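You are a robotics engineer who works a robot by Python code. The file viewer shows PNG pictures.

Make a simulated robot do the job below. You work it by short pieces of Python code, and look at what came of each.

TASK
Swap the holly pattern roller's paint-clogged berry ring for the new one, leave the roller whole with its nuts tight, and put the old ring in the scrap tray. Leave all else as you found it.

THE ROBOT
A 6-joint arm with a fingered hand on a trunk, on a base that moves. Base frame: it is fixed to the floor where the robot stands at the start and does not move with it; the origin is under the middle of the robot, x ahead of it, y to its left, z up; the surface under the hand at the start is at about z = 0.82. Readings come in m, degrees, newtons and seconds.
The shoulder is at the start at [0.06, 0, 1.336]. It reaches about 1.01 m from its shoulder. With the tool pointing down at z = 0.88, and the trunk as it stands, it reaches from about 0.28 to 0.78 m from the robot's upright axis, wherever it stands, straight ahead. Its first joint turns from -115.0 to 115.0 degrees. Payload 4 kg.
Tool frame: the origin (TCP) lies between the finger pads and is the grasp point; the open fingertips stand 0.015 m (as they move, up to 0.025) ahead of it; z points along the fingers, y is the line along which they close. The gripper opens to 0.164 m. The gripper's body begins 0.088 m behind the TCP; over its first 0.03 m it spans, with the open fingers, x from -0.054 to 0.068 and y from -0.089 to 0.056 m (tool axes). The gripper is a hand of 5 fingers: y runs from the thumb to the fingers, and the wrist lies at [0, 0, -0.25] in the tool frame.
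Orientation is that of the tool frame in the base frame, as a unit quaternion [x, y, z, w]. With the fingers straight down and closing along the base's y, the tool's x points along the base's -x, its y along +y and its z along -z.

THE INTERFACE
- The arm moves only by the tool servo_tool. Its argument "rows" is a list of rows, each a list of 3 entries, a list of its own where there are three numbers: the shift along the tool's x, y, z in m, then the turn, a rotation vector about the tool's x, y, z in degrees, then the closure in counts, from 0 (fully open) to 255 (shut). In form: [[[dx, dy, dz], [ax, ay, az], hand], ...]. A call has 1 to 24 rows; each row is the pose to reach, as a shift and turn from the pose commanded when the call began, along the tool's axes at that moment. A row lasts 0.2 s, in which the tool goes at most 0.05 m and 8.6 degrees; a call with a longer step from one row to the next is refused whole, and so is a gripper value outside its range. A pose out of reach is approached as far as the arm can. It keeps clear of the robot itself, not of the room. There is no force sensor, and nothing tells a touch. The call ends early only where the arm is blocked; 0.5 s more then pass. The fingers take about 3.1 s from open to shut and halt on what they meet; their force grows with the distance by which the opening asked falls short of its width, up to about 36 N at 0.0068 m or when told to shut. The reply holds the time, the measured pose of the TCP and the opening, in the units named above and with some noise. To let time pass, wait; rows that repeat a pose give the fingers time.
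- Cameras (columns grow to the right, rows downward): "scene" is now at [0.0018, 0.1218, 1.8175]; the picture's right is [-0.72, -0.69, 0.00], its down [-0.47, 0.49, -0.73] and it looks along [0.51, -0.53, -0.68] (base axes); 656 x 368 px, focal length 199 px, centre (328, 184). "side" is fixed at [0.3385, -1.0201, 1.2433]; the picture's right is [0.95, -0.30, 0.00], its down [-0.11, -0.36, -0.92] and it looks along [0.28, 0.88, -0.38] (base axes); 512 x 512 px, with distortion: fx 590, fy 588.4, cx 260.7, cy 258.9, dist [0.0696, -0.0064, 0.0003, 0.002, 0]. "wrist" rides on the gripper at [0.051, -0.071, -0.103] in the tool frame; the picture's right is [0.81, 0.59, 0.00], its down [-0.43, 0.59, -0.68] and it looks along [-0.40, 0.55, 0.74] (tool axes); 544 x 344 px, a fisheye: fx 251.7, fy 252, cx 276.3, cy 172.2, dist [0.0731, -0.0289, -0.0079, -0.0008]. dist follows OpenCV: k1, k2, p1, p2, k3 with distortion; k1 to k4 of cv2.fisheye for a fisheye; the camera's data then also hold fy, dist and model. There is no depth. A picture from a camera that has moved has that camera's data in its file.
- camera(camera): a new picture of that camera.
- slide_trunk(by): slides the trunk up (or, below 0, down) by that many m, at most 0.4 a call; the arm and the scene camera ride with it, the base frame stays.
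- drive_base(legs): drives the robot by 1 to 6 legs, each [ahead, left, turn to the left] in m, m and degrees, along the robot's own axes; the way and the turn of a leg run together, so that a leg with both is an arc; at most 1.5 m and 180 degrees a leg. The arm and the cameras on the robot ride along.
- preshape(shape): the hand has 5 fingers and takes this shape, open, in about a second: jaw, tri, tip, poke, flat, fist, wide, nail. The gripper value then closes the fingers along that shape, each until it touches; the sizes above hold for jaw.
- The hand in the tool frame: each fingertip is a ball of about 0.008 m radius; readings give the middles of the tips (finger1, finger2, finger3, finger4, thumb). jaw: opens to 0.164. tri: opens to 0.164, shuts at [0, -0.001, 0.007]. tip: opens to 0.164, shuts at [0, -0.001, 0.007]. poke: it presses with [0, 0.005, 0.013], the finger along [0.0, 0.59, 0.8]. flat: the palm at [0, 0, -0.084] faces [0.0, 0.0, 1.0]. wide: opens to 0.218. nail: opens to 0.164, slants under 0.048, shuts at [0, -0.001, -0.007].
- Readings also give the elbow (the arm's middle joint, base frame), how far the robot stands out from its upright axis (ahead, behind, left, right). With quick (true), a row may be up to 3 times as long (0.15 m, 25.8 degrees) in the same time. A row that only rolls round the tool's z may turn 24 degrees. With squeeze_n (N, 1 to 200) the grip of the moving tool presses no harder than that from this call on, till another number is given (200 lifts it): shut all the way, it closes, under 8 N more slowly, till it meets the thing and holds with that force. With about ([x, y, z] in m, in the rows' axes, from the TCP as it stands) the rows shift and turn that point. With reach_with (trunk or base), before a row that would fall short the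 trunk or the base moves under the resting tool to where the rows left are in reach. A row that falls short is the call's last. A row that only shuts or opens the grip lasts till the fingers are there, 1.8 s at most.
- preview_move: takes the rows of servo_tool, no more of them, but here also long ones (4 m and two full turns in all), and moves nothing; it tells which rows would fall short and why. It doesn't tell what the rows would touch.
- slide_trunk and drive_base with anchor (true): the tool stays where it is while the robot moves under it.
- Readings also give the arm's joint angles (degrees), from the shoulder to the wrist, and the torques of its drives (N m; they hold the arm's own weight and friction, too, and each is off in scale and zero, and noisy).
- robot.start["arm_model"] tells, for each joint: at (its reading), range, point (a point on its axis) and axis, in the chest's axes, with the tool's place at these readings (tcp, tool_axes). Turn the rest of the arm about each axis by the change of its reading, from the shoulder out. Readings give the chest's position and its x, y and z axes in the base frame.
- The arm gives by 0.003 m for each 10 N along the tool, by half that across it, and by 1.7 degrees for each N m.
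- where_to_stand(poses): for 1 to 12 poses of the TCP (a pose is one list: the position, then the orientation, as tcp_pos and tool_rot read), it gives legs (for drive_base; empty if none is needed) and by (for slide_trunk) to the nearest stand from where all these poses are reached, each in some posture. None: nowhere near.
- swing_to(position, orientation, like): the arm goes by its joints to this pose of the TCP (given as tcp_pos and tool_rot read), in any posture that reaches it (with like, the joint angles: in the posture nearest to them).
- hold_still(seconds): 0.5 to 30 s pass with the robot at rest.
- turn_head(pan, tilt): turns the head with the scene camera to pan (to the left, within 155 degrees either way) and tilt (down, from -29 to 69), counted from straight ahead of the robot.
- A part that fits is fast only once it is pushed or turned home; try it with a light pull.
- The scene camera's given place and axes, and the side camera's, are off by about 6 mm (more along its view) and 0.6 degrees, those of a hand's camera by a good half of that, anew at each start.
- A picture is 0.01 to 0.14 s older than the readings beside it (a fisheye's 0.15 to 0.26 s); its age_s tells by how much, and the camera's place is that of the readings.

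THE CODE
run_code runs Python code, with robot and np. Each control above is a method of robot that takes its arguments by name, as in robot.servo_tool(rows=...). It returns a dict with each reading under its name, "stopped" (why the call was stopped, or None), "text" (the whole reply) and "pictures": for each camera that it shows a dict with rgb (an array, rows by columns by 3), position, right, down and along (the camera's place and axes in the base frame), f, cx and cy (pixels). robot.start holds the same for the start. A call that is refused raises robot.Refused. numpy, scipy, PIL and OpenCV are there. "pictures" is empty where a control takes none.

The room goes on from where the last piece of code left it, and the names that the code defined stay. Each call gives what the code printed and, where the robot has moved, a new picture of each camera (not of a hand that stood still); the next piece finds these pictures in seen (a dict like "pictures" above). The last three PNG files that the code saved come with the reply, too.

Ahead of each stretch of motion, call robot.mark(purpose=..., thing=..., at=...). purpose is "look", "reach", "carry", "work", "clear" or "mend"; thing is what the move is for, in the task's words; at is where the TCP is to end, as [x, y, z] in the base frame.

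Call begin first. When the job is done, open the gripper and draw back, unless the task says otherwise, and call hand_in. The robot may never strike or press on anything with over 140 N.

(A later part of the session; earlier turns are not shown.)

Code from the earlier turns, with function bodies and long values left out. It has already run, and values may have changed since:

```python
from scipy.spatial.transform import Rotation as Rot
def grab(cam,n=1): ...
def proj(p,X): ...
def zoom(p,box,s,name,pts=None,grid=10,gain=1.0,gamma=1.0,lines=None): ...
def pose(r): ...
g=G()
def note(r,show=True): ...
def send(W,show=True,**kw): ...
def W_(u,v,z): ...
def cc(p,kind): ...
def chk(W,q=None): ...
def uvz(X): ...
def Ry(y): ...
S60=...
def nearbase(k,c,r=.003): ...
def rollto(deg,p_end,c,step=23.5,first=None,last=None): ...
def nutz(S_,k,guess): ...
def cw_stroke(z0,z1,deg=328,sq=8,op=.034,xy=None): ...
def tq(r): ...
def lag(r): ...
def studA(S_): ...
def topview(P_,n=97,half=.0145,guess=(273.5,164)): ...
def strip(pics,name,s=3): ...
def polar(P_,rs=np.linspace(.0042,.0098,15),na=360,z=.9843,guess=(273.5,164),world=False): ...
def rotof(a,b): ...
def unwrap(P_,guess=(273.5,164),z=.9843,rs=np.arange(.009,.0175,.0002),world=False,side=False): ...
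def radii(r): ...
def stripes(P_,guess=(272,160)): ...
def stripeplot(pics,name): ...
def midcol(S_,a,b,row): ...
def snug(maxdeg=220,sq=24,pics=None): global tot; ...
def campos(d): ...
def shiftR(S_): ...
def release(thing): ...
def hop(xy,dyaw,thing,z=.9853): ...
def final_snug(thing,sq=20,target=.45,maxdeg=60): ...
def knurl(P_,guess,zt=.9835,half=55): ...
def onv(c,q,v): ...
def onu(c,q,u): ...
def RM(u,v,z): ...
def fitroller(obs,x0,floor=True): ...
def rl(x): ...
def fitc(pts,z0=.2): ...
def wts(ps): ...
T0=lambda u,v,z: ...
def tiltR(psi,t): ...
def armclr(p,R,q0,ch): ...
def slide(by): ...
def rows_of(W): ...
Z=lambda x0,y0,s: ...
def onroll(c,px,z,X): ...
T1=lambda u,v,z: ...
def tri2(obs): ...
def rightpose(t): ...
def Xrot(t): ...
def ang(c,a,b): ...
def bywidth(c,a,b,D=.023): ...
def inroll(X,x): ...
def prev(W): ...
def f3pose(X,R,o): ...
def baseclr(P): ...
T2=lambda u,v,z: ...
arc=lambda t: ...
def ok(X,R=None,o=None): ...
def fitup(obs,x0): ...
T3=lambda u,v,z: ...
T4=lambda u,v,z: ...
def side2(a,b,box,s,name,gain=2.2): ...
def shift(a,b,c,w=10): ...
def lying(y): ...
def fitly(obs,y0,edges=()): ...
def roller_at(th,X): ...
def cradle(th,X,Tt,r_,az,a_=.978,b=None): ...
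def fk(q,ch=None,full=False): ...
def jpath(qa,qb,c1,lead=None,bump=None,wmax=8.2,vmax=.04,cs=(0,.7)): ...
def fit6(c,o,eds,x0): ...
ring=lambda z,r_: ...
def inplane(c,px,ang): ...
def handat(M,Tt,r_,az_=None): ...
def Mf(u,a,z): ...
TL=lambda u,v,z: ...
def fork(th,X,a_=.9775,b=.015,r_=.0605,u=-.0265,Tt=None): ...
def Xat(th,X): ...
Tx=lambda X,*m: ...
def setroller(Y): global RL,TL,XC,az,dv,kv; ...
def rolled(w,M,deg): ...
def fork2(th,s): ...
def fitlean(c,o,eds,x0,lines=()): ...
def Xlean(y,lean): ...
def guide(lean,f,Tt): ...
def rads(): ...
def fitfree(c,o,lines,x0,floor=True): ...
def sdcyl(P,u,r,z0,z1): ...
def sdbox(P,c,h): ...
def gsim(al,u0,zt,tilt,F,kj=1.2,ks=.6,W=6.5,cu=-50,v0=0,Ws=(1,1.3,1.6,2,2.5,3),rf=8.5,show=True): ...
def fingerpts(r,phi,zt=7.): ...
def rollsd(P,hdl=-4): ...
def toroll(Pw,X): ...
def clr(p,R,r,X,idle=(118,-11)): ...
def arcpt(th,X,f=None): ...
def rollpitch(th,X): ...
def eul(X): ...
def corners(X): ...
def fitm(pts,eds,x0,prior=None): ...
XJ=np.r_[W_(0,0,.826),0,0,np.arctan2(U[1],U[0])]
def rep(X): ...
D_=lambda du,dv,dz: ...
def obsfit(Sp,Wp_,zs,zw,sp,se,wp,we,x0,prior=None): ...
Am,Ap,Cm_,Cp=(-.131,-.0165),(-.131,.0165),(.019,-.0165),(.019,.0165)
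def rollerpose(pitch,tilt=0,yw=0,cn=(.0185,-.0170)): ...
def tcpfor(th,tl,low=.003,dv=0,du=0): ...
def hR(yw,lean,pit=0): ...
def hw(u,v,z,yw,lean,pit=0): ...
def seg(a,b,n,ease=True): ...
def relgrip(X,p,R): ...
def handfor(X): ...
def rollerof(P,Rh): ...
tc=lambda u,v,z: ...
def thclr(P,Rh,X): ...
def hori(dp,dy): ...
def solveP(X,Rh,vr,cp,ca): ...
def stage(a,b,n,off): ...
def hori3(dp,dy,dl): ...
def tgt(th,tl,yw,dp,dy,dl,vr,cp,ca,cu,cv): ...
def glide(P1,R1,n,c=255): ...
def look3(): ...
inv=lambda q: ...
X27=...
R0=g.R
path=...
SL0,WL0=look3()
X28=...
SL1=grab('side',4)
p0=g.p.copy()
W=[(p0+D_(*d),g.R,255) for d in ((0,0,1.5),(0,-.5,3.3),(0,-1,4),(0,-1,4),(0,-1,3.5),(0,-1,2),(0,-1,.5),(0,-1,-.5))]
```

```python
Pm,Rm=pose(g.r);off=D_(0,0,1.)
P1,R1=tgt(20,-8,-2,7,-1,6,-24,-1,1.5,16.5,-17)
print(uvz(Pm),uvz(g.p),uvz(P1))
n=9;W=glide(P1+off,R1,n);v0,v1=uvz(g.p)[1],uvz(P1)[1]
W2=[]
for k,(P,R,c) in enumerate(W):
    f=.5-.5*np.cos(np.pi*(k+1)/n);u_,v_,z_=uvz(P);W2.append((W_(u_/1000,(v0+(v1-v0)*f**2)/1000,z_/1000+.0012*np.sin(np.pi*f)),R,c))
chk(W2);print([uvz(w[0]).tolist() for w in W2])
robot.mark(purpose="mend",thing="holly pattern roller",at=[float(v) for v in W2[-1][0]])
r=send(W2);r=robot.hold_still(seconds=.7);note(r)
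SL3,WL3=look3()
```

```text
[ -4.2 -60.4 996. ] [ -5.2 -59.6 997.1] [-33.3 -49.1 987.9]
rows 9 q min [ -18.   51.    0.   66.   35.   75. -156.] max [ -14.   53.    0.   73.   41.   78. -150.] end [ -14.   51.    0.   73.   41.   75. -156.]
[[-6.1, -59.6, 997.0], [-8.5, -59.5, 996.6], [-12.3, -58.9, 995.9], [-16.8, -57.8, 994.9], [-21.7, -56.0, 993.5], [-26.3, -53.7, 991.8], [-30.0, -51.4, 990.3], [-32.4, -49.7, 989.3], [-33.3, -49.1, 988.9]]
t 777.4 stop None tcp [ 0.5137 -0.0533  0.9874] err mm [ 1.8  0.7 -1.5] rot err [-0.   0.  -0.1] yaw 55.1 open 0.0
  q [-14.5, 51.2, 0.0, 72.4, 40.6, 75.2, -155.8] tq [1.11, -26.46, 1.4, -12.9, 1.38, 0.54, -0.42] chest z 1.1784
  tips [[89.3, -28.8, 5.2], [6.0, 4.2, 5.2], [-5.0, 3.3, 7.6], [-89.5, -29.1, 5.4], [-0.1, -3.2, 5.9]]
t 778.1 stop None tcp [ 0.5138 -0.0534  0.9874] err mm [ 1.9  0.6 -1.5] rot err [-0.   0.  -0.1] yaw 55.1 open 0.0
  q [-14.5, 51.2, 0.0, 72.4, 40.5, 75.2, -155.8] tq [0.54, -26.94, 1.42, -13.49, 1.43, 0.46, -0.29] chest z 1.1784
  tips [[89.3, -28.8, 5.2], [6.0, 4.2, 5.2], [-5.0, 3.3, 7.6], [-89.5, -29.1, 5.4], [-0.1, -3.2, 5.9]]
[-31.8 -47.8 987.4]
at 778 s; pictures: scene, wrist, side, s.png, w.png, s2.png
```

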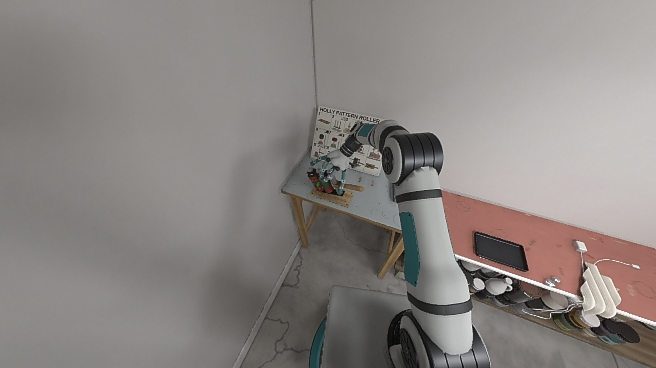

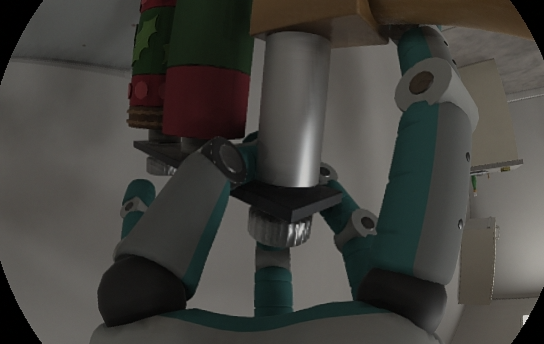

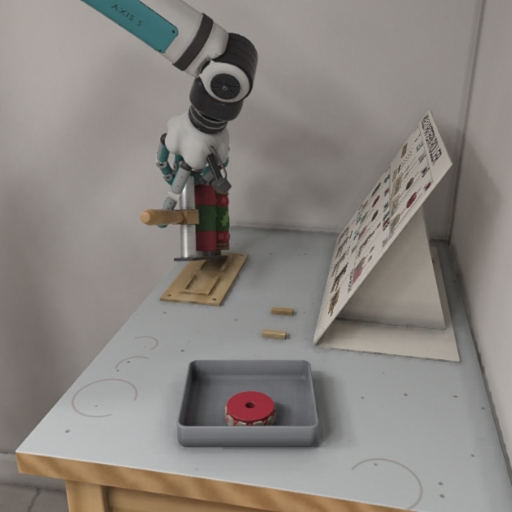

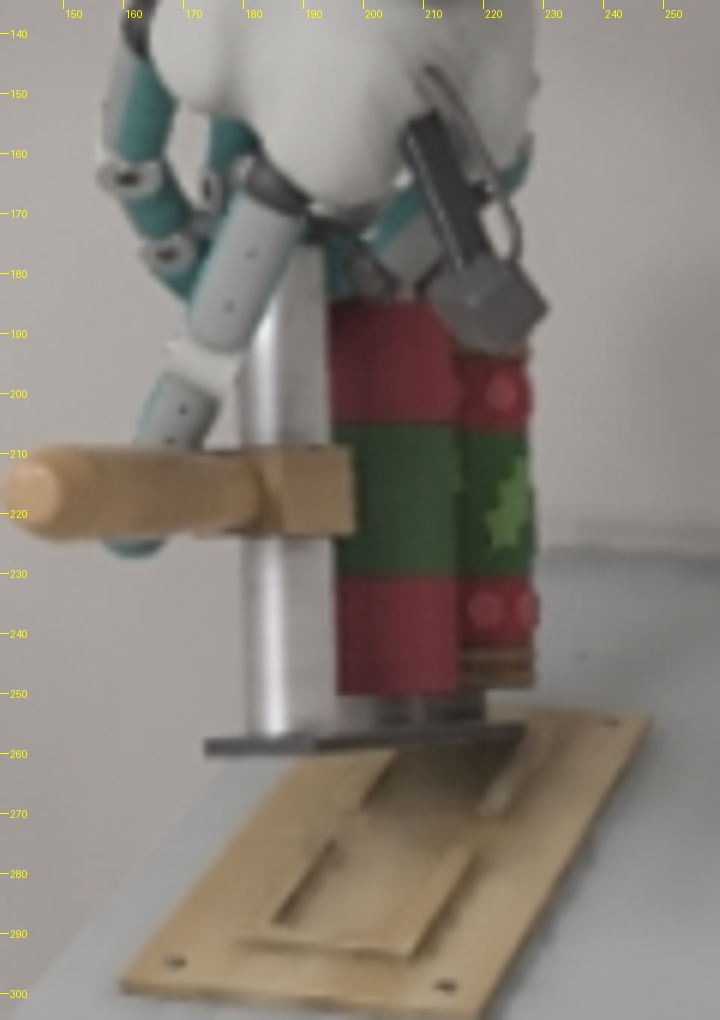

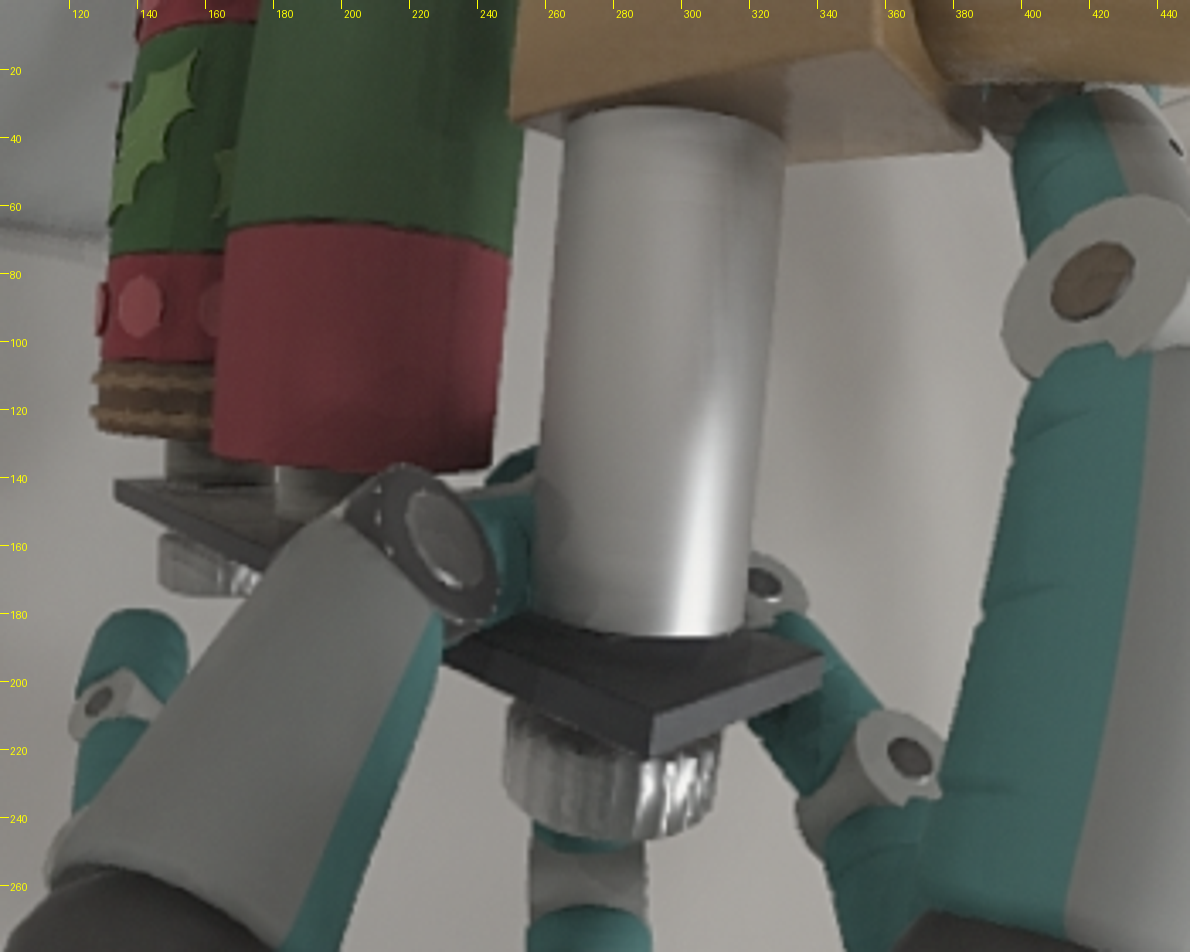

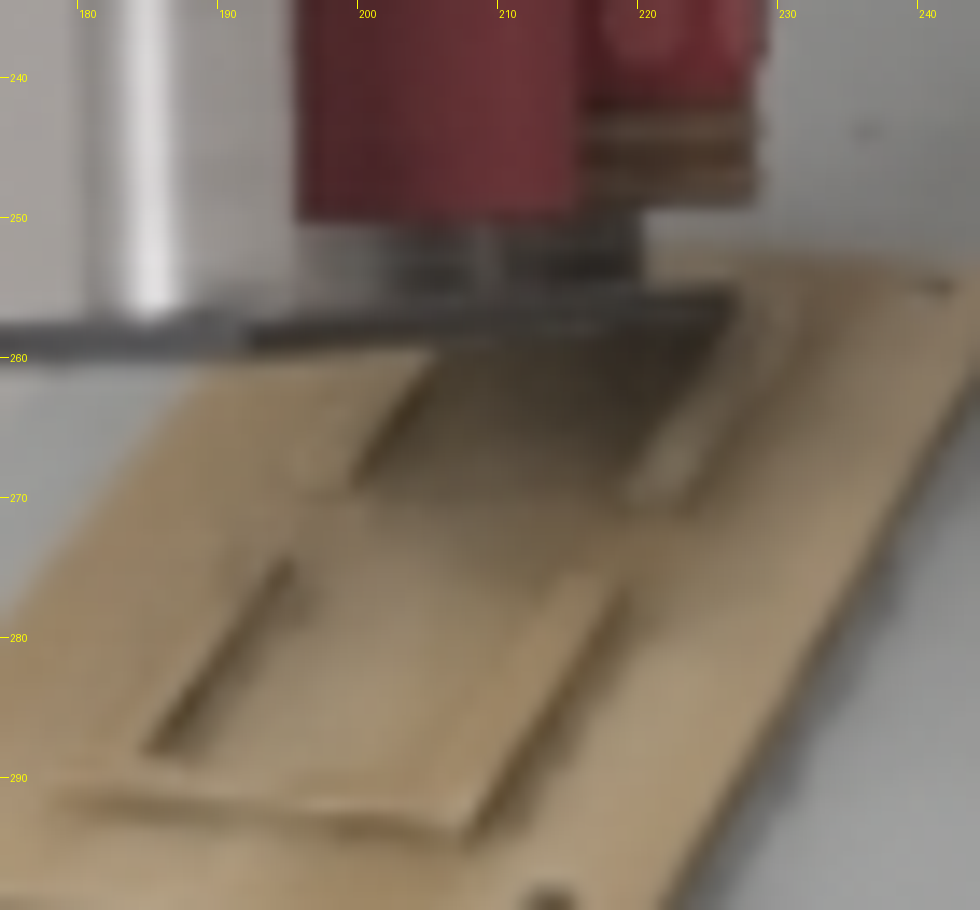

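```python
X29=obsfit(SL3,WL3,Z(140,135,6),Z(100,0,3.4),
 [(Am+(.826,),(205,757)),(Ap+(.826,),inv((248,357))),(Cp+(.826,),inv((733,322)))],
 [(-.112,q) for q in ((241,570),(333,570),(244,710),(336,710),(328,330))]+[(-.052,q) for q in ((456,400),(458,670))]+[(0,q) for q in ((530,400),(535,670))],
 [(Am+(.964,),(824,655)),(Am+(.968,),(819,687)),(Ap+(.964,),(654,713)),(Ap+(.968,),(649,759)),(Cp+(.964,),(116,479))],
 [(-.112,q) for q in ((563,150),(536,460),(783,200),(745,590))]+[(-.052,q) for q in ((250,50),(213,430),(522,170),(492,440))]+[(0,q) for q in ((128,70),(100,340))],rollerpose(20,-5,-7,(.017,-.017)))
print(np.round(thclr(*pose(g.r),X29),1));print('com',uvz(Tx(X29,-.05,0,.897)))
```

```text
[ 0.  -2.   0.3 -0.3 -0.3  0.2  0.8 -0.2  0.7 -0.1  0.7 -0.7  0.6 -1.2 -0.  -0.3  0.8 -0.3  0.4  0.1 -0.9  0.6  0.4 -1.  -0.2  0.3 -0.4 -0.3  0.9
  0.6 -0.3  0.3  0.5  1.  -0.1]
yaw,pitch,roll [-7.6 19.9 -7.2]  edge-first (XZY) [-6.8 -5.1 20.6]
corners C-,C+,A-,A+ [[15.0, -16.2, 825.4], [12.1, 16.4, 829.3], [-124.8, -34.8, 876.4], [-127.7, -2.2, 880.3]]
tcp uvz [-31.8 -47.8 987.4] in roller [-83.7 -24.4 963.2] tips [[-141.0, -30.0, 889.0], [-86.0, -32.0, 960.0], [-76.0, -30.0, 964.0], [-7.0, 19.0, 996.0], [-79.0, -26.0, 958.0]]
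[-0.7  3.6  0.5]
com [-25.9 -14.1 917.1]
at 778 s; pictures: none, as the robot has not moved
```

```python
Pm,Rm=pose(g.r);off=D_(-1,-.7,1.2)
sA=np.array([20.6,-6.8,-5.1,7,-1,6,-24.4,-.7,3.6,15,-16.5]);sB=np.array([14,0,0,10,-1,11,-23.5,-.7,2.5,15.5,-16.5])
def stage2(a,b,n,off):
    W=[]
    for k in range(1,n+1):
        P,Rh=tgt(*(a+(b-a)*(.5-.5*np.cos(np.pi*k/n))));W.append((P+off,Rh,255))
    return W
W=stage2(sA,sB,10,off);print(uvz(g.p),[uvz(w[0]).tolist() for w in W]);Q=chk(W)
if Q[:,5].max()<80.5:
    robot.mark(purpose="mend",thing="holly pattern roller",at=[float(v) for v in W[-1][0]])
    r=send(W);r=robot.hold_still(seconds=.7);note(r)
    SL4,WL4=look3()
```

```text
[-33.3 -49.1 988.9] [[-33.5, -48.2, 989.1], [-34.7, -46.5, 989.0], [-36.5, -43.8, 988.7], [-38.8, -40.5, 988.2], [-41.4, -36.7, 987.5], [-43.9, -32.9, 986.8], [-46.1, -29.4, 986.0], [-47.8, -26.6, 985.3], [-48.9, -24.8, 984.8], [-49.3, -24.2, 984.6]]
rows 10 q min [ -14.   51.    0.   65.   41.   76. -157.] max [ -11.   57.    0.   72.   43.   82. -156.] end [ -11.   57.    0.   65.   43.   82. -157.]
at 778 s; pictures: none, as the robot has not moved
```

```python
sB=np.array([14,0,0,11,-1,9,-23.5,-.7,2.5,15.5,-16.5])
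W=stage2(sA,sB,10,off);Q=chk(W)
if Q[:,5].max()<80.3:
    robot.mark(purpose="mend",thing="holly pattern roller",at=[float(v) for v in W[-1][0]])
    r=send(W);r=robot.hold_still(seconds=.7);note(r)
    SL4,WL4=look3()
```

```text
rows 10 q min [ -14.   51.    0.   67.   41.   75. -159.] max [ -11.   56.    0.   72.   43.   80. -156.] end [ -11.   56.    0.   67.   43.   80. -159.]
t 780.5 stop None tcp [ 0.5261 -0.0793  0.9828] err mm [ 0.4  0.8 -1.5] rot err [0.1 0.1 0.2] yaw 57.6 open 0.0
  q [-10.9, 55.7, 0.0, 67.3, 43.6, 79.8, -159.0] tq [0.42, -28.37, 1.25, -12.64, 1.79, 0.65, -0.39] chest z 1.1784
  tips [[95.2, -30.9, 2.2], [6.0, 6.0, 6.1], [-4.1, 4.8, 8.9], [-95.0, -30.0, 2.0], [0.3, -3.8, 6.8]]
t 781.2 stop None tcp [ 0.526  -0.0793  0.9824] err mm [ 0.3  0.8 -1.9] rot err [0.1 0.1 0.2] yaw 57.6 open 0.0
  q [-10.9, 55.7, 0.0, 67.4, 43.6, 79.8, -159.0] tq [0.46, -28.25, 2.17, -12.79, 1.74, 0.94, -0.39] chest z 1.1784
  tips [[91.7, -29.4, 4.3], [5.2, 5.4, 6.1], [-3.5, 4.1, 7.9], [-94.3, -31.2, 3.7], [-0.1, -3.3, 5.5]]
[-48.4 -24.4 982.4]
at 781 s; pictures: scene, wrist, side, s.png, w.png, s2.png
```

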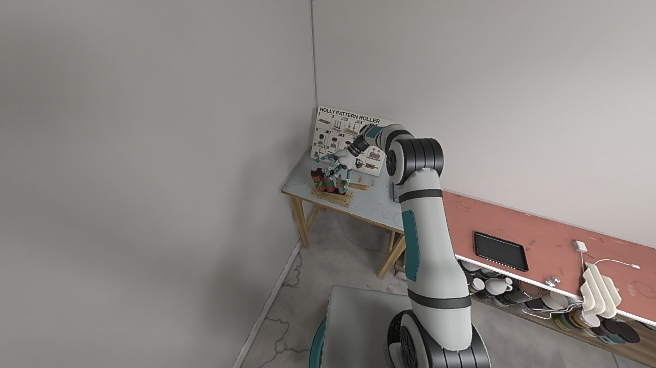

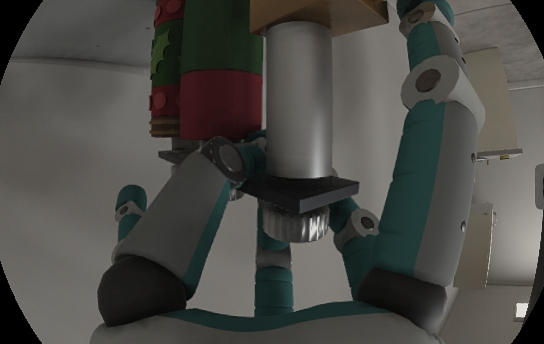

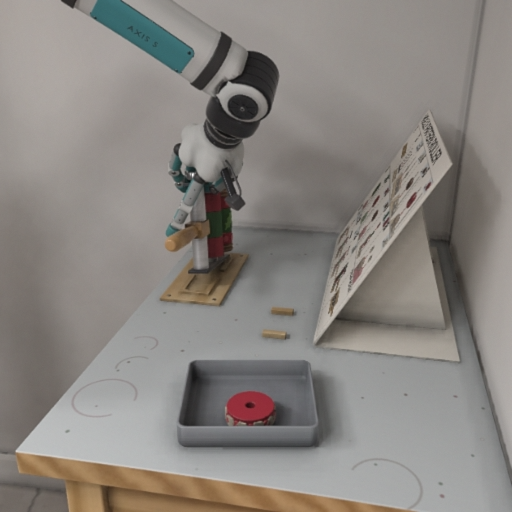

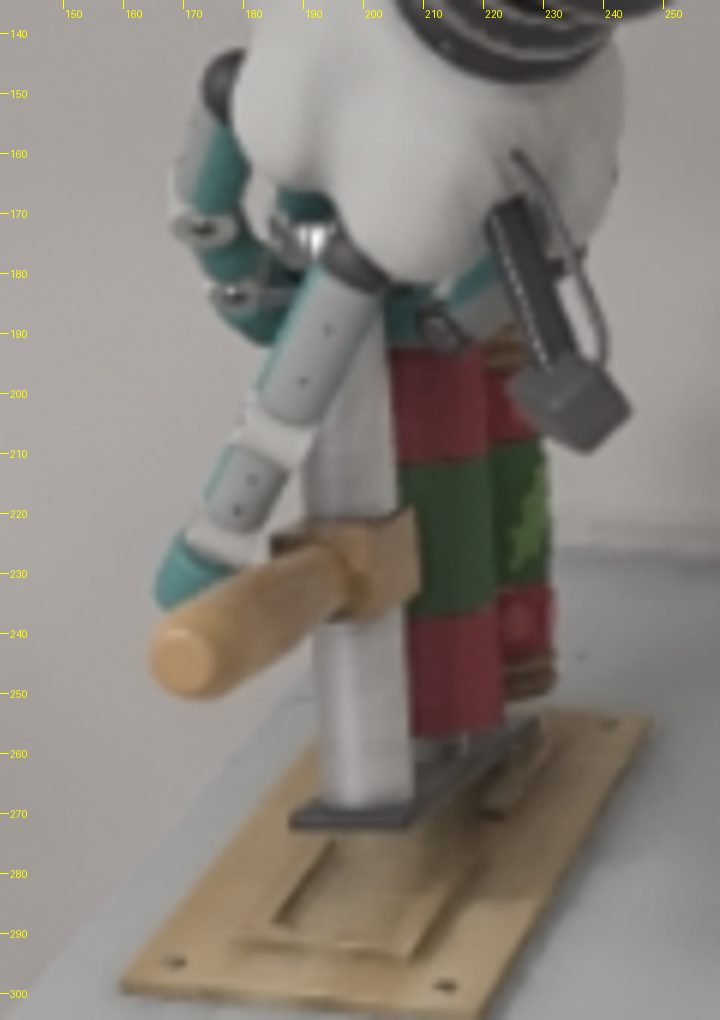

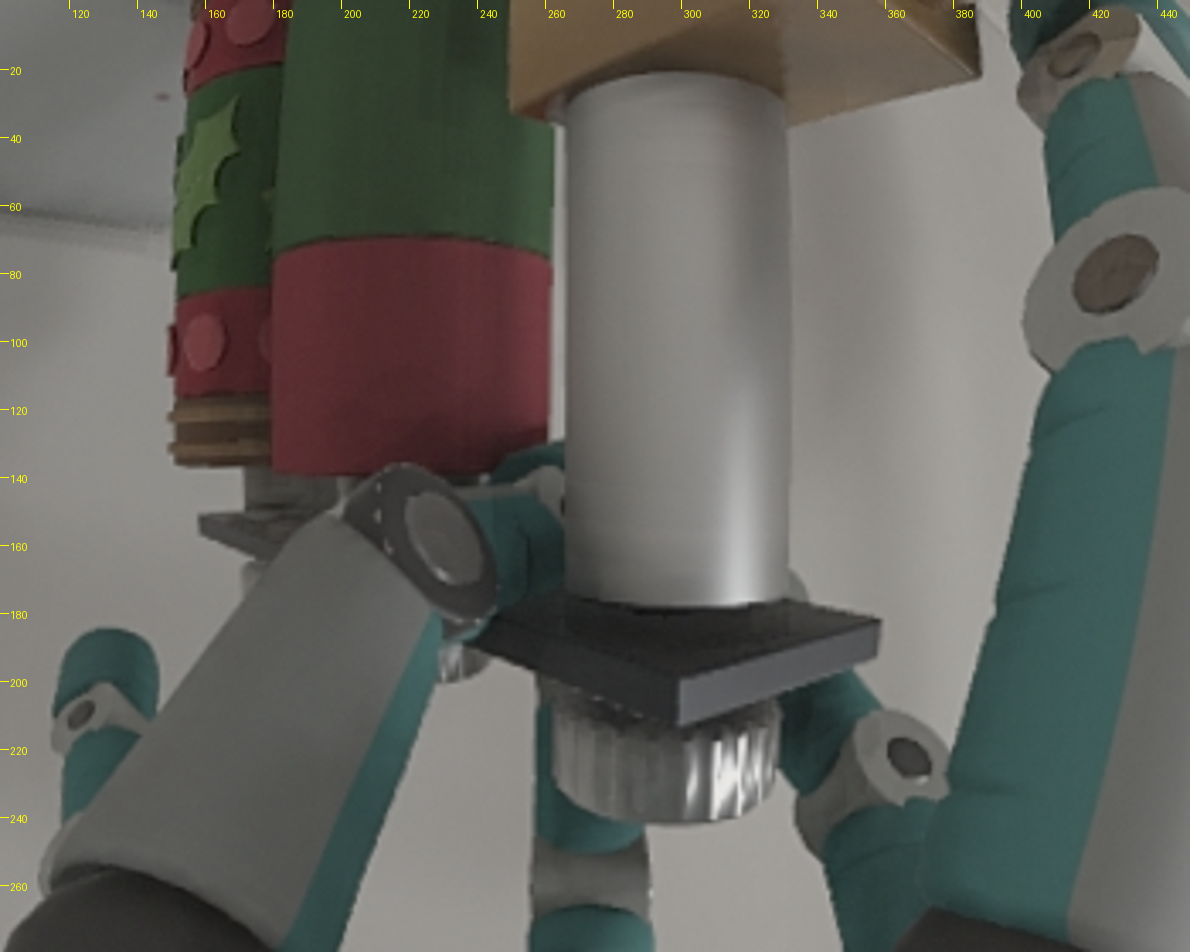

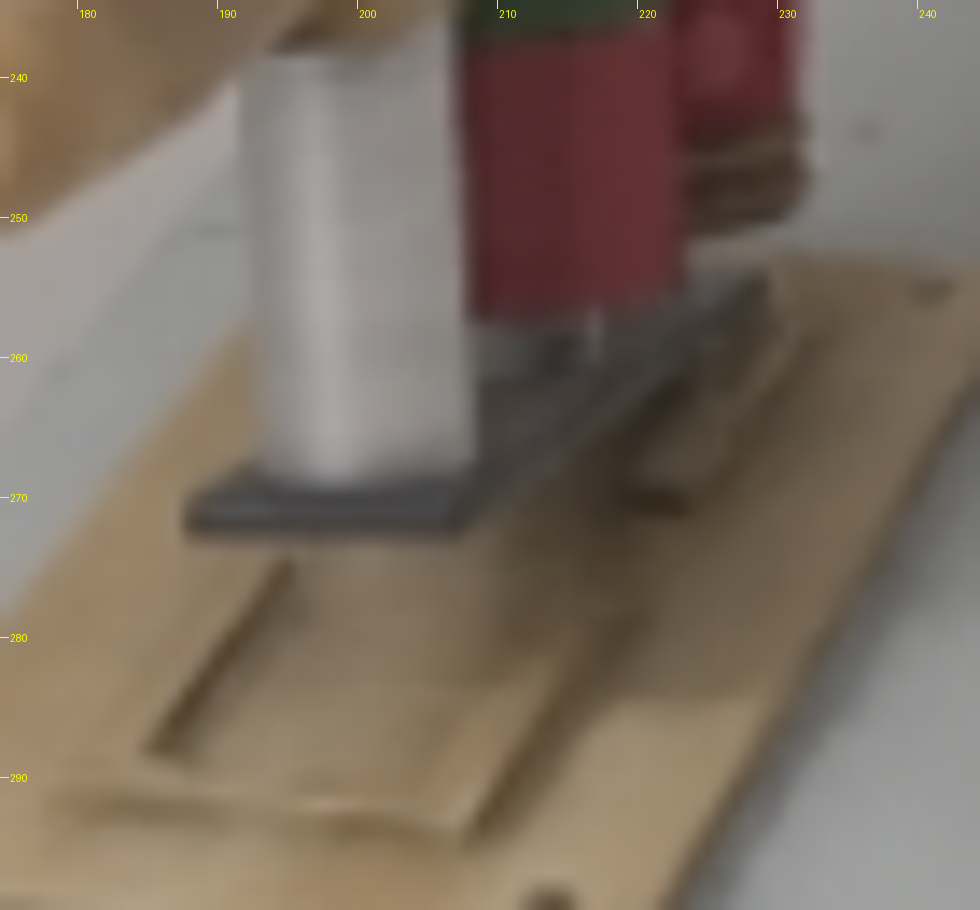

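```python
SL5=grab('side',8);WL5=grab('wrist',2);print(np.abs(SL5['avg']-SL4['avg'])[240:280,185:235].mean())
X30=obsfit(SL4,WL4,Z(140,135,6),Z(100,0,3.4),
 [(Am+(.826,),inv((185,539))),(Ap+(.826,),inv((465,538))),(Am+(.830,),inv((186,506))),(Cp+(.830,),inv((768,272)))],
 [(-.112,q) for q in ((312,650),(408,650),(319,780),(414,780),(390,400))]+[(-.052,q) for q in ((486,400),(504,700))]+[(0,q) for q in ((548,460),(556,670))],
 [(Am+(.964,),(881,619)),(Am+(.968,),(879,656)),(Ap+(.964,),(680,681)),(Ap+(.968,),(678,727)),(Cp+(.964,),(199,514))],
 [(-.112,q) for q in ((567,150),(565,560),(788,200),(789,560))]+[(-.052,q) for q in ((285,50),(272,430),(553,170),(549,420))]+[(0,q) for q in ((183,100),(175,370))],rollerpose(12,-4,3,(.017,-.014)))
print(np.round(thclr(*pose(g.r),X30),1));print('com',uvz(Tx(X30,-.05,0,.897)))
cs=cc(SL5,'side');top=lambda X:[Tx(X,u,v,.830) for u,v in (Am,Cm_,Cp,Ap,Am)]
zoom(SL5,(175,235,245,300),14,'/tmp/s2.png',grid=10,gamma=.7,lines=[proj(cs,top(X30))])
zoom(S60,(175,235,245,300),14,'/tmp/s3.png',grid=10,gamma=.7,lines=[proj(cs,top(XJ))])
zoom(SL5,(175,235,245,300),14,'/tmp/s4.png',grid=10,gamma=.7)
```

```text
0.39879167
[ 0.5 -0.7 -0.1 -0.4 -0.  -0.8  0.3  0.6  0.8  0.5  0.7  0.2  0.5 -1.   0.4 -1.   0.   0.1  0.8  0.6  0.9  0.4 -0.7 -0.2  0.9  0.4 -0.   0.  -0.7
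 -0.3  0.9  0.4 -0.2  0.2  0.6  0.5 -0.5]
yaw,pitch,roll [ 1.1 11.7 -4.2]  edge-first (XZY) [-4.1  1.9 11.6]
corners C-,C+,A-,A+ [[15.8, -12.4, 828.0], [16.9, 20.5, 830.3], [-131.0, -9.6, 858.5], [-129.9, 23.3, 860.9]]
tcp uvz [-48.4 -24.4 982.4] in roller [-75.  -19.5 964.8] tips [[-140.0, -36.0, 895.0], [-75.0, -29.0, 962.0], [-68.0, -25.0, 965.0], [1.0, 39.0, 991.0], [-71.0, -20.0, 960.0]]
[-2.4  8.4 -5.3]
com [-36.9  -0.1 912.5]
at 781 s; pictures: s2.png, s3.png, s4.png
```

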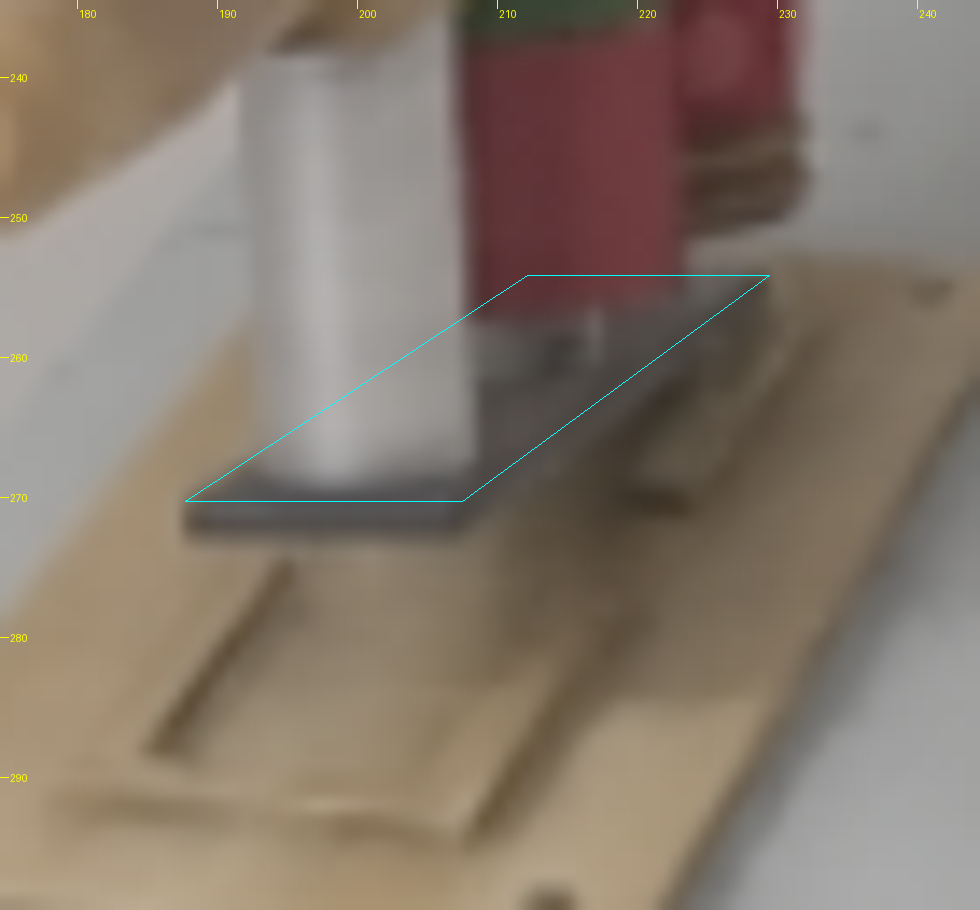

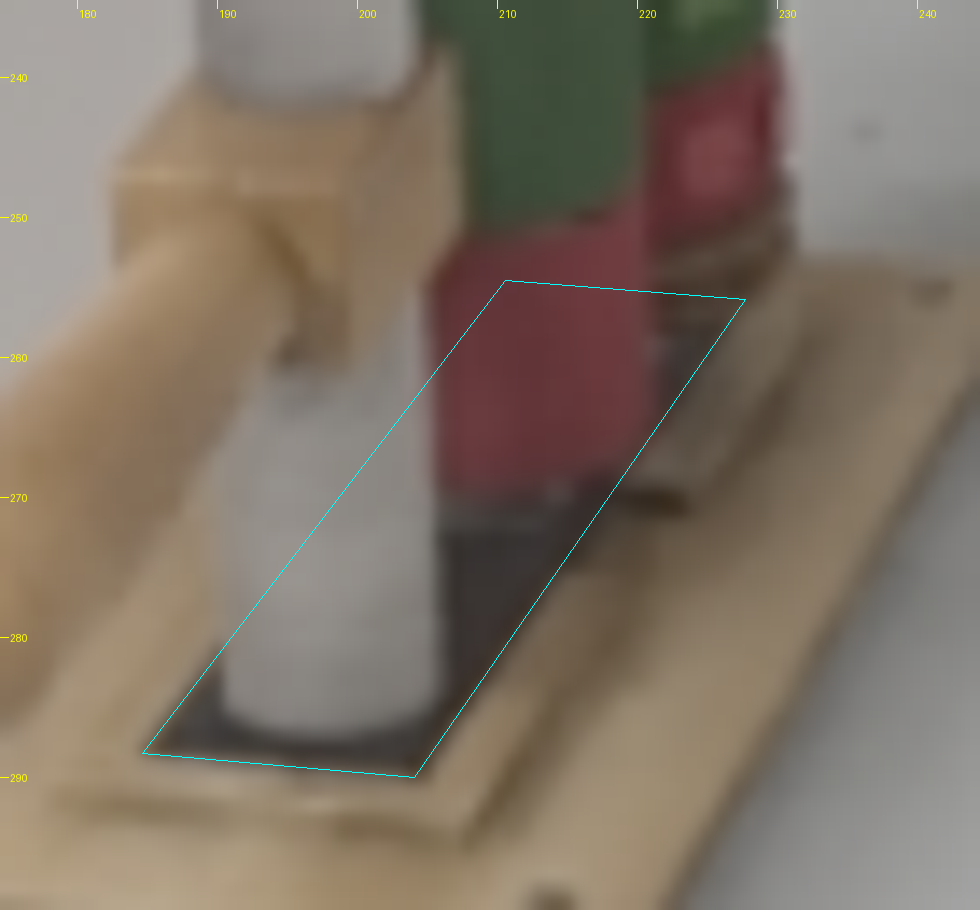

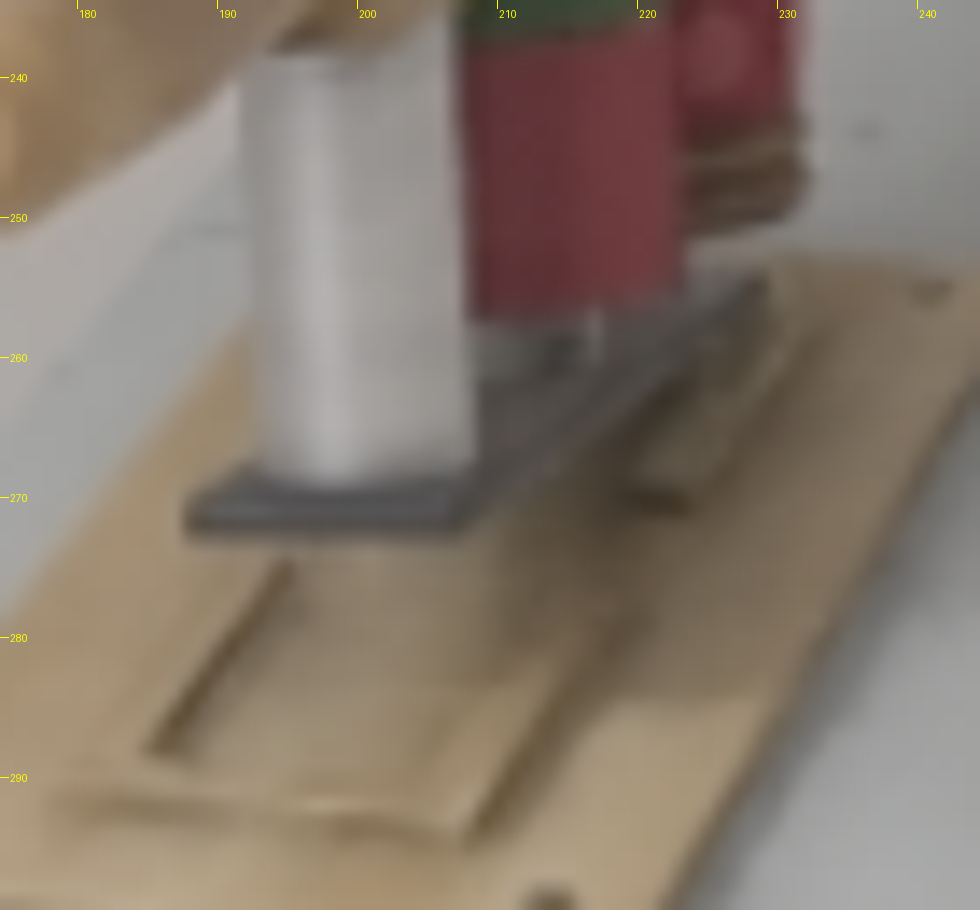

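```python
p0=g.p.copy()
W=[(p0+D_(*d),g.R,255) for d in ((-.5,-1.5,0),(-2,-5.5,0),(-4.5,-11,0),(-7.5,-16,.3),(-11,-19.5,.6),(-14,-21,.9),(-16.5,-21.5,1),(-17.5,-21.5,1))]
chk(W)
robot.mark(purpose="mend",thing="holly pattern roller",at=[float(v) for v in W[-1][0]])
r=send(W)
SL6,WL6=look3()
```

```text
rows 8 q min [ -11.   51.    0.   68.   44.   78. -162.] max [ -10.   55.    0.   76.   44.   80. -159.] end [ -10.   51.    0.   76.   44.   78. -162.]
t 783.2 stop None tcp [ 0.4986 -0.084   0.983 ] err mm [ 0.2  0.8 -2.3] rot err [0.1 0.1 0.2] yaw 57.6 open 0.0
  q [-10.3, 51.3, 0.0, 75.4, 43.9, 77.5, -162.0] tq [0.21, -27.19, 1.99, -12.55, 1.54, 1.13, -0.38] chest z 1.1784
  tips [[88.5, -28.7, 4.6], [5.2, 4.3, 5.4], [-4.8, 2.4, 8.3], [-89.2, -28.8, 4.8], [-0.3, -4.3, 5.8]]
[-66.  -45.9 983. ]
at 783 s; pictures: scene, wrist, side, s.png, w.png, s2.png
```

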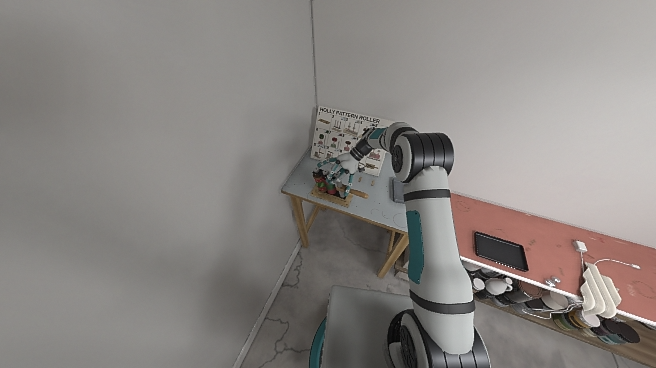

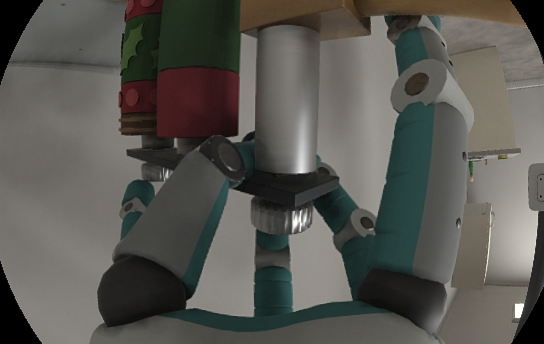

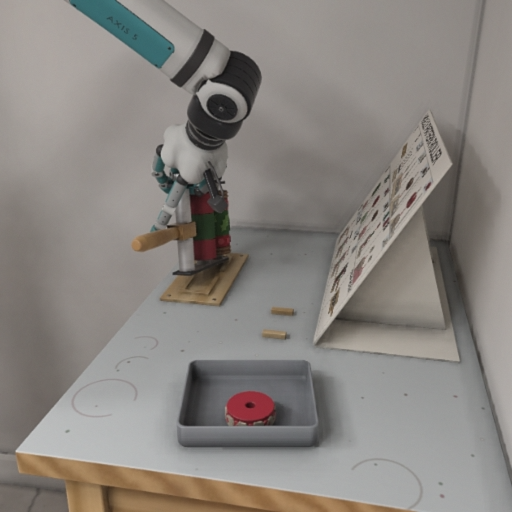

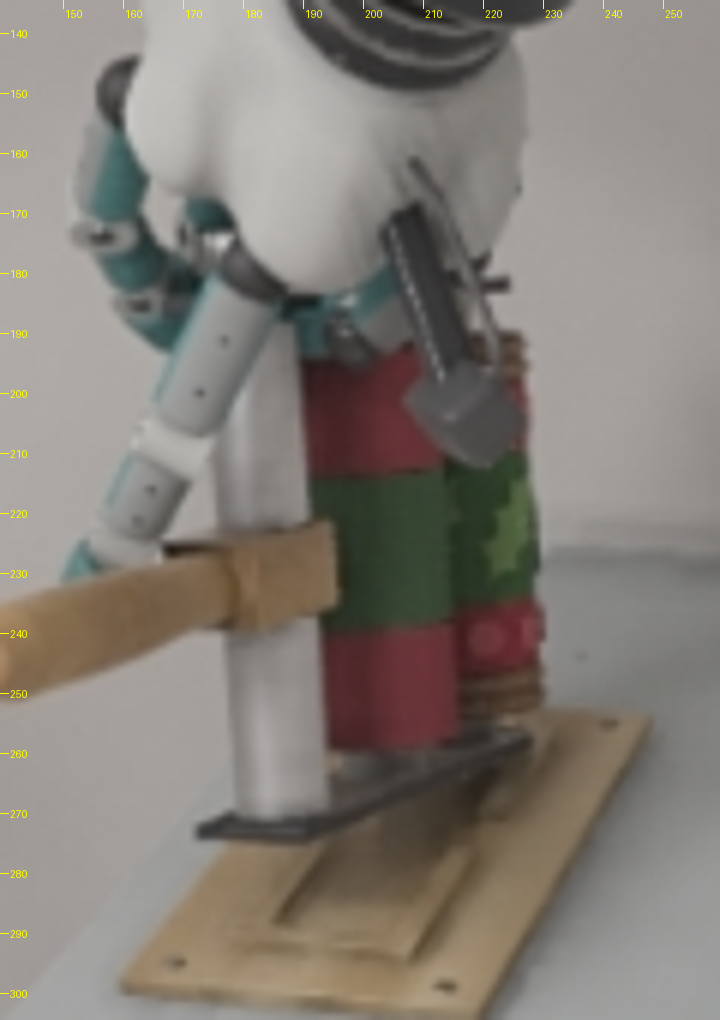

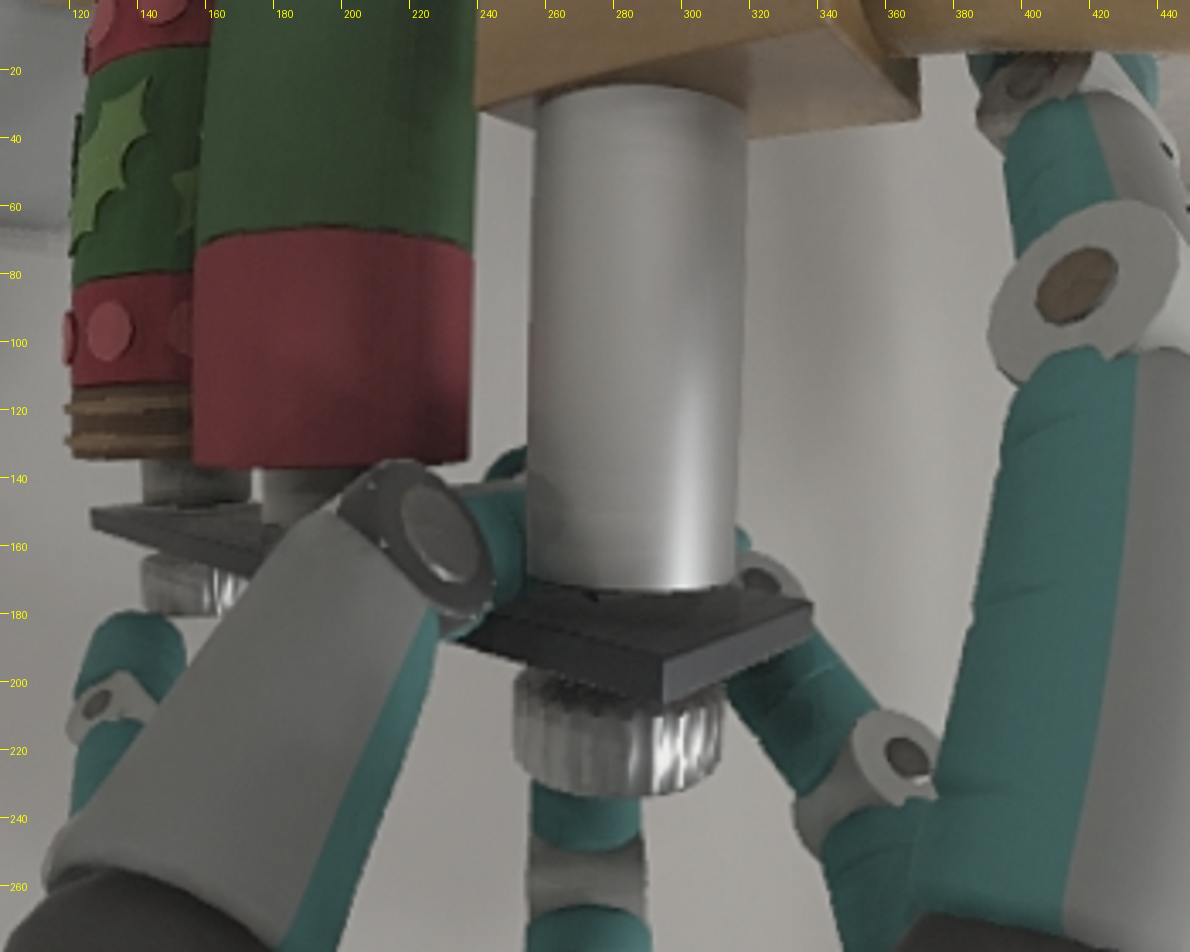

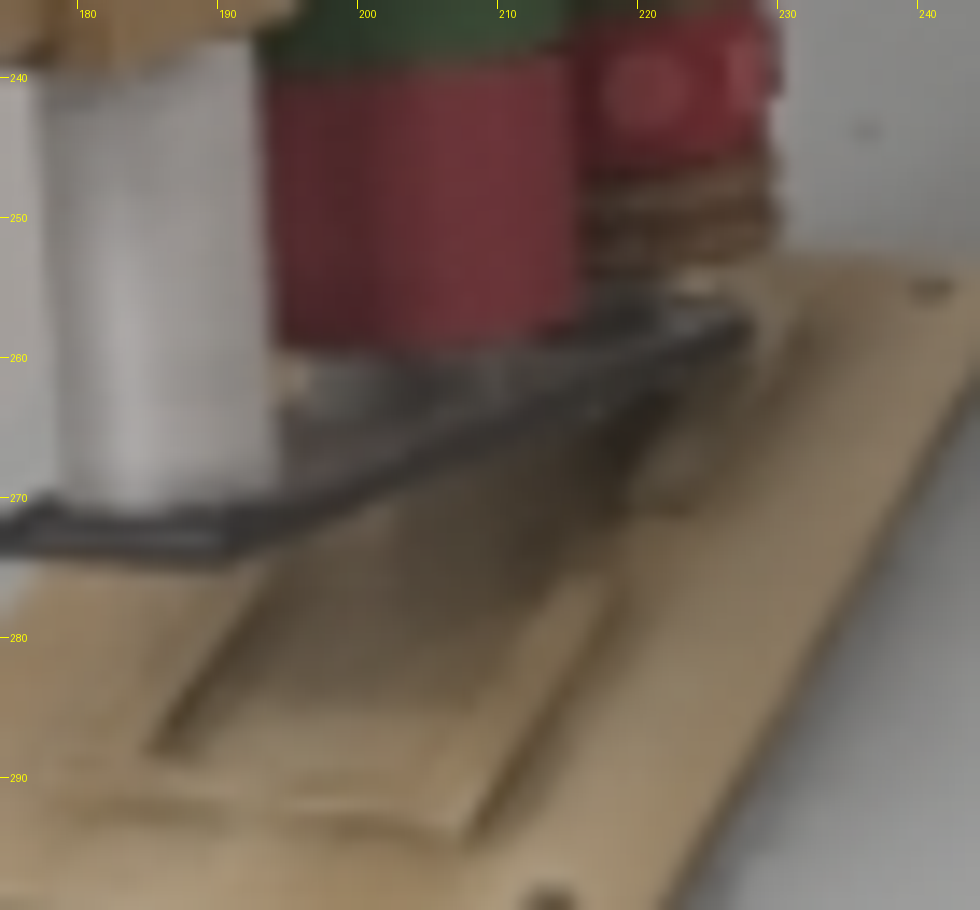

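```python
import inspect
print(X29, X30, XJ)
SL7,WL7=look3()
```

```text
[ 0.5671 -0.0517  0.8338 -0.276   0.264   0.9347] [ 0.5738 -0.0533  0.833  -0.1764  0.1454  1.078 ] [ 0.5711 -0.0492  0.826   0.      0.      1.0557]
[-66.  -45.9 983. ]
at 783 s; pictures: s.png, w.png, s2.png
```

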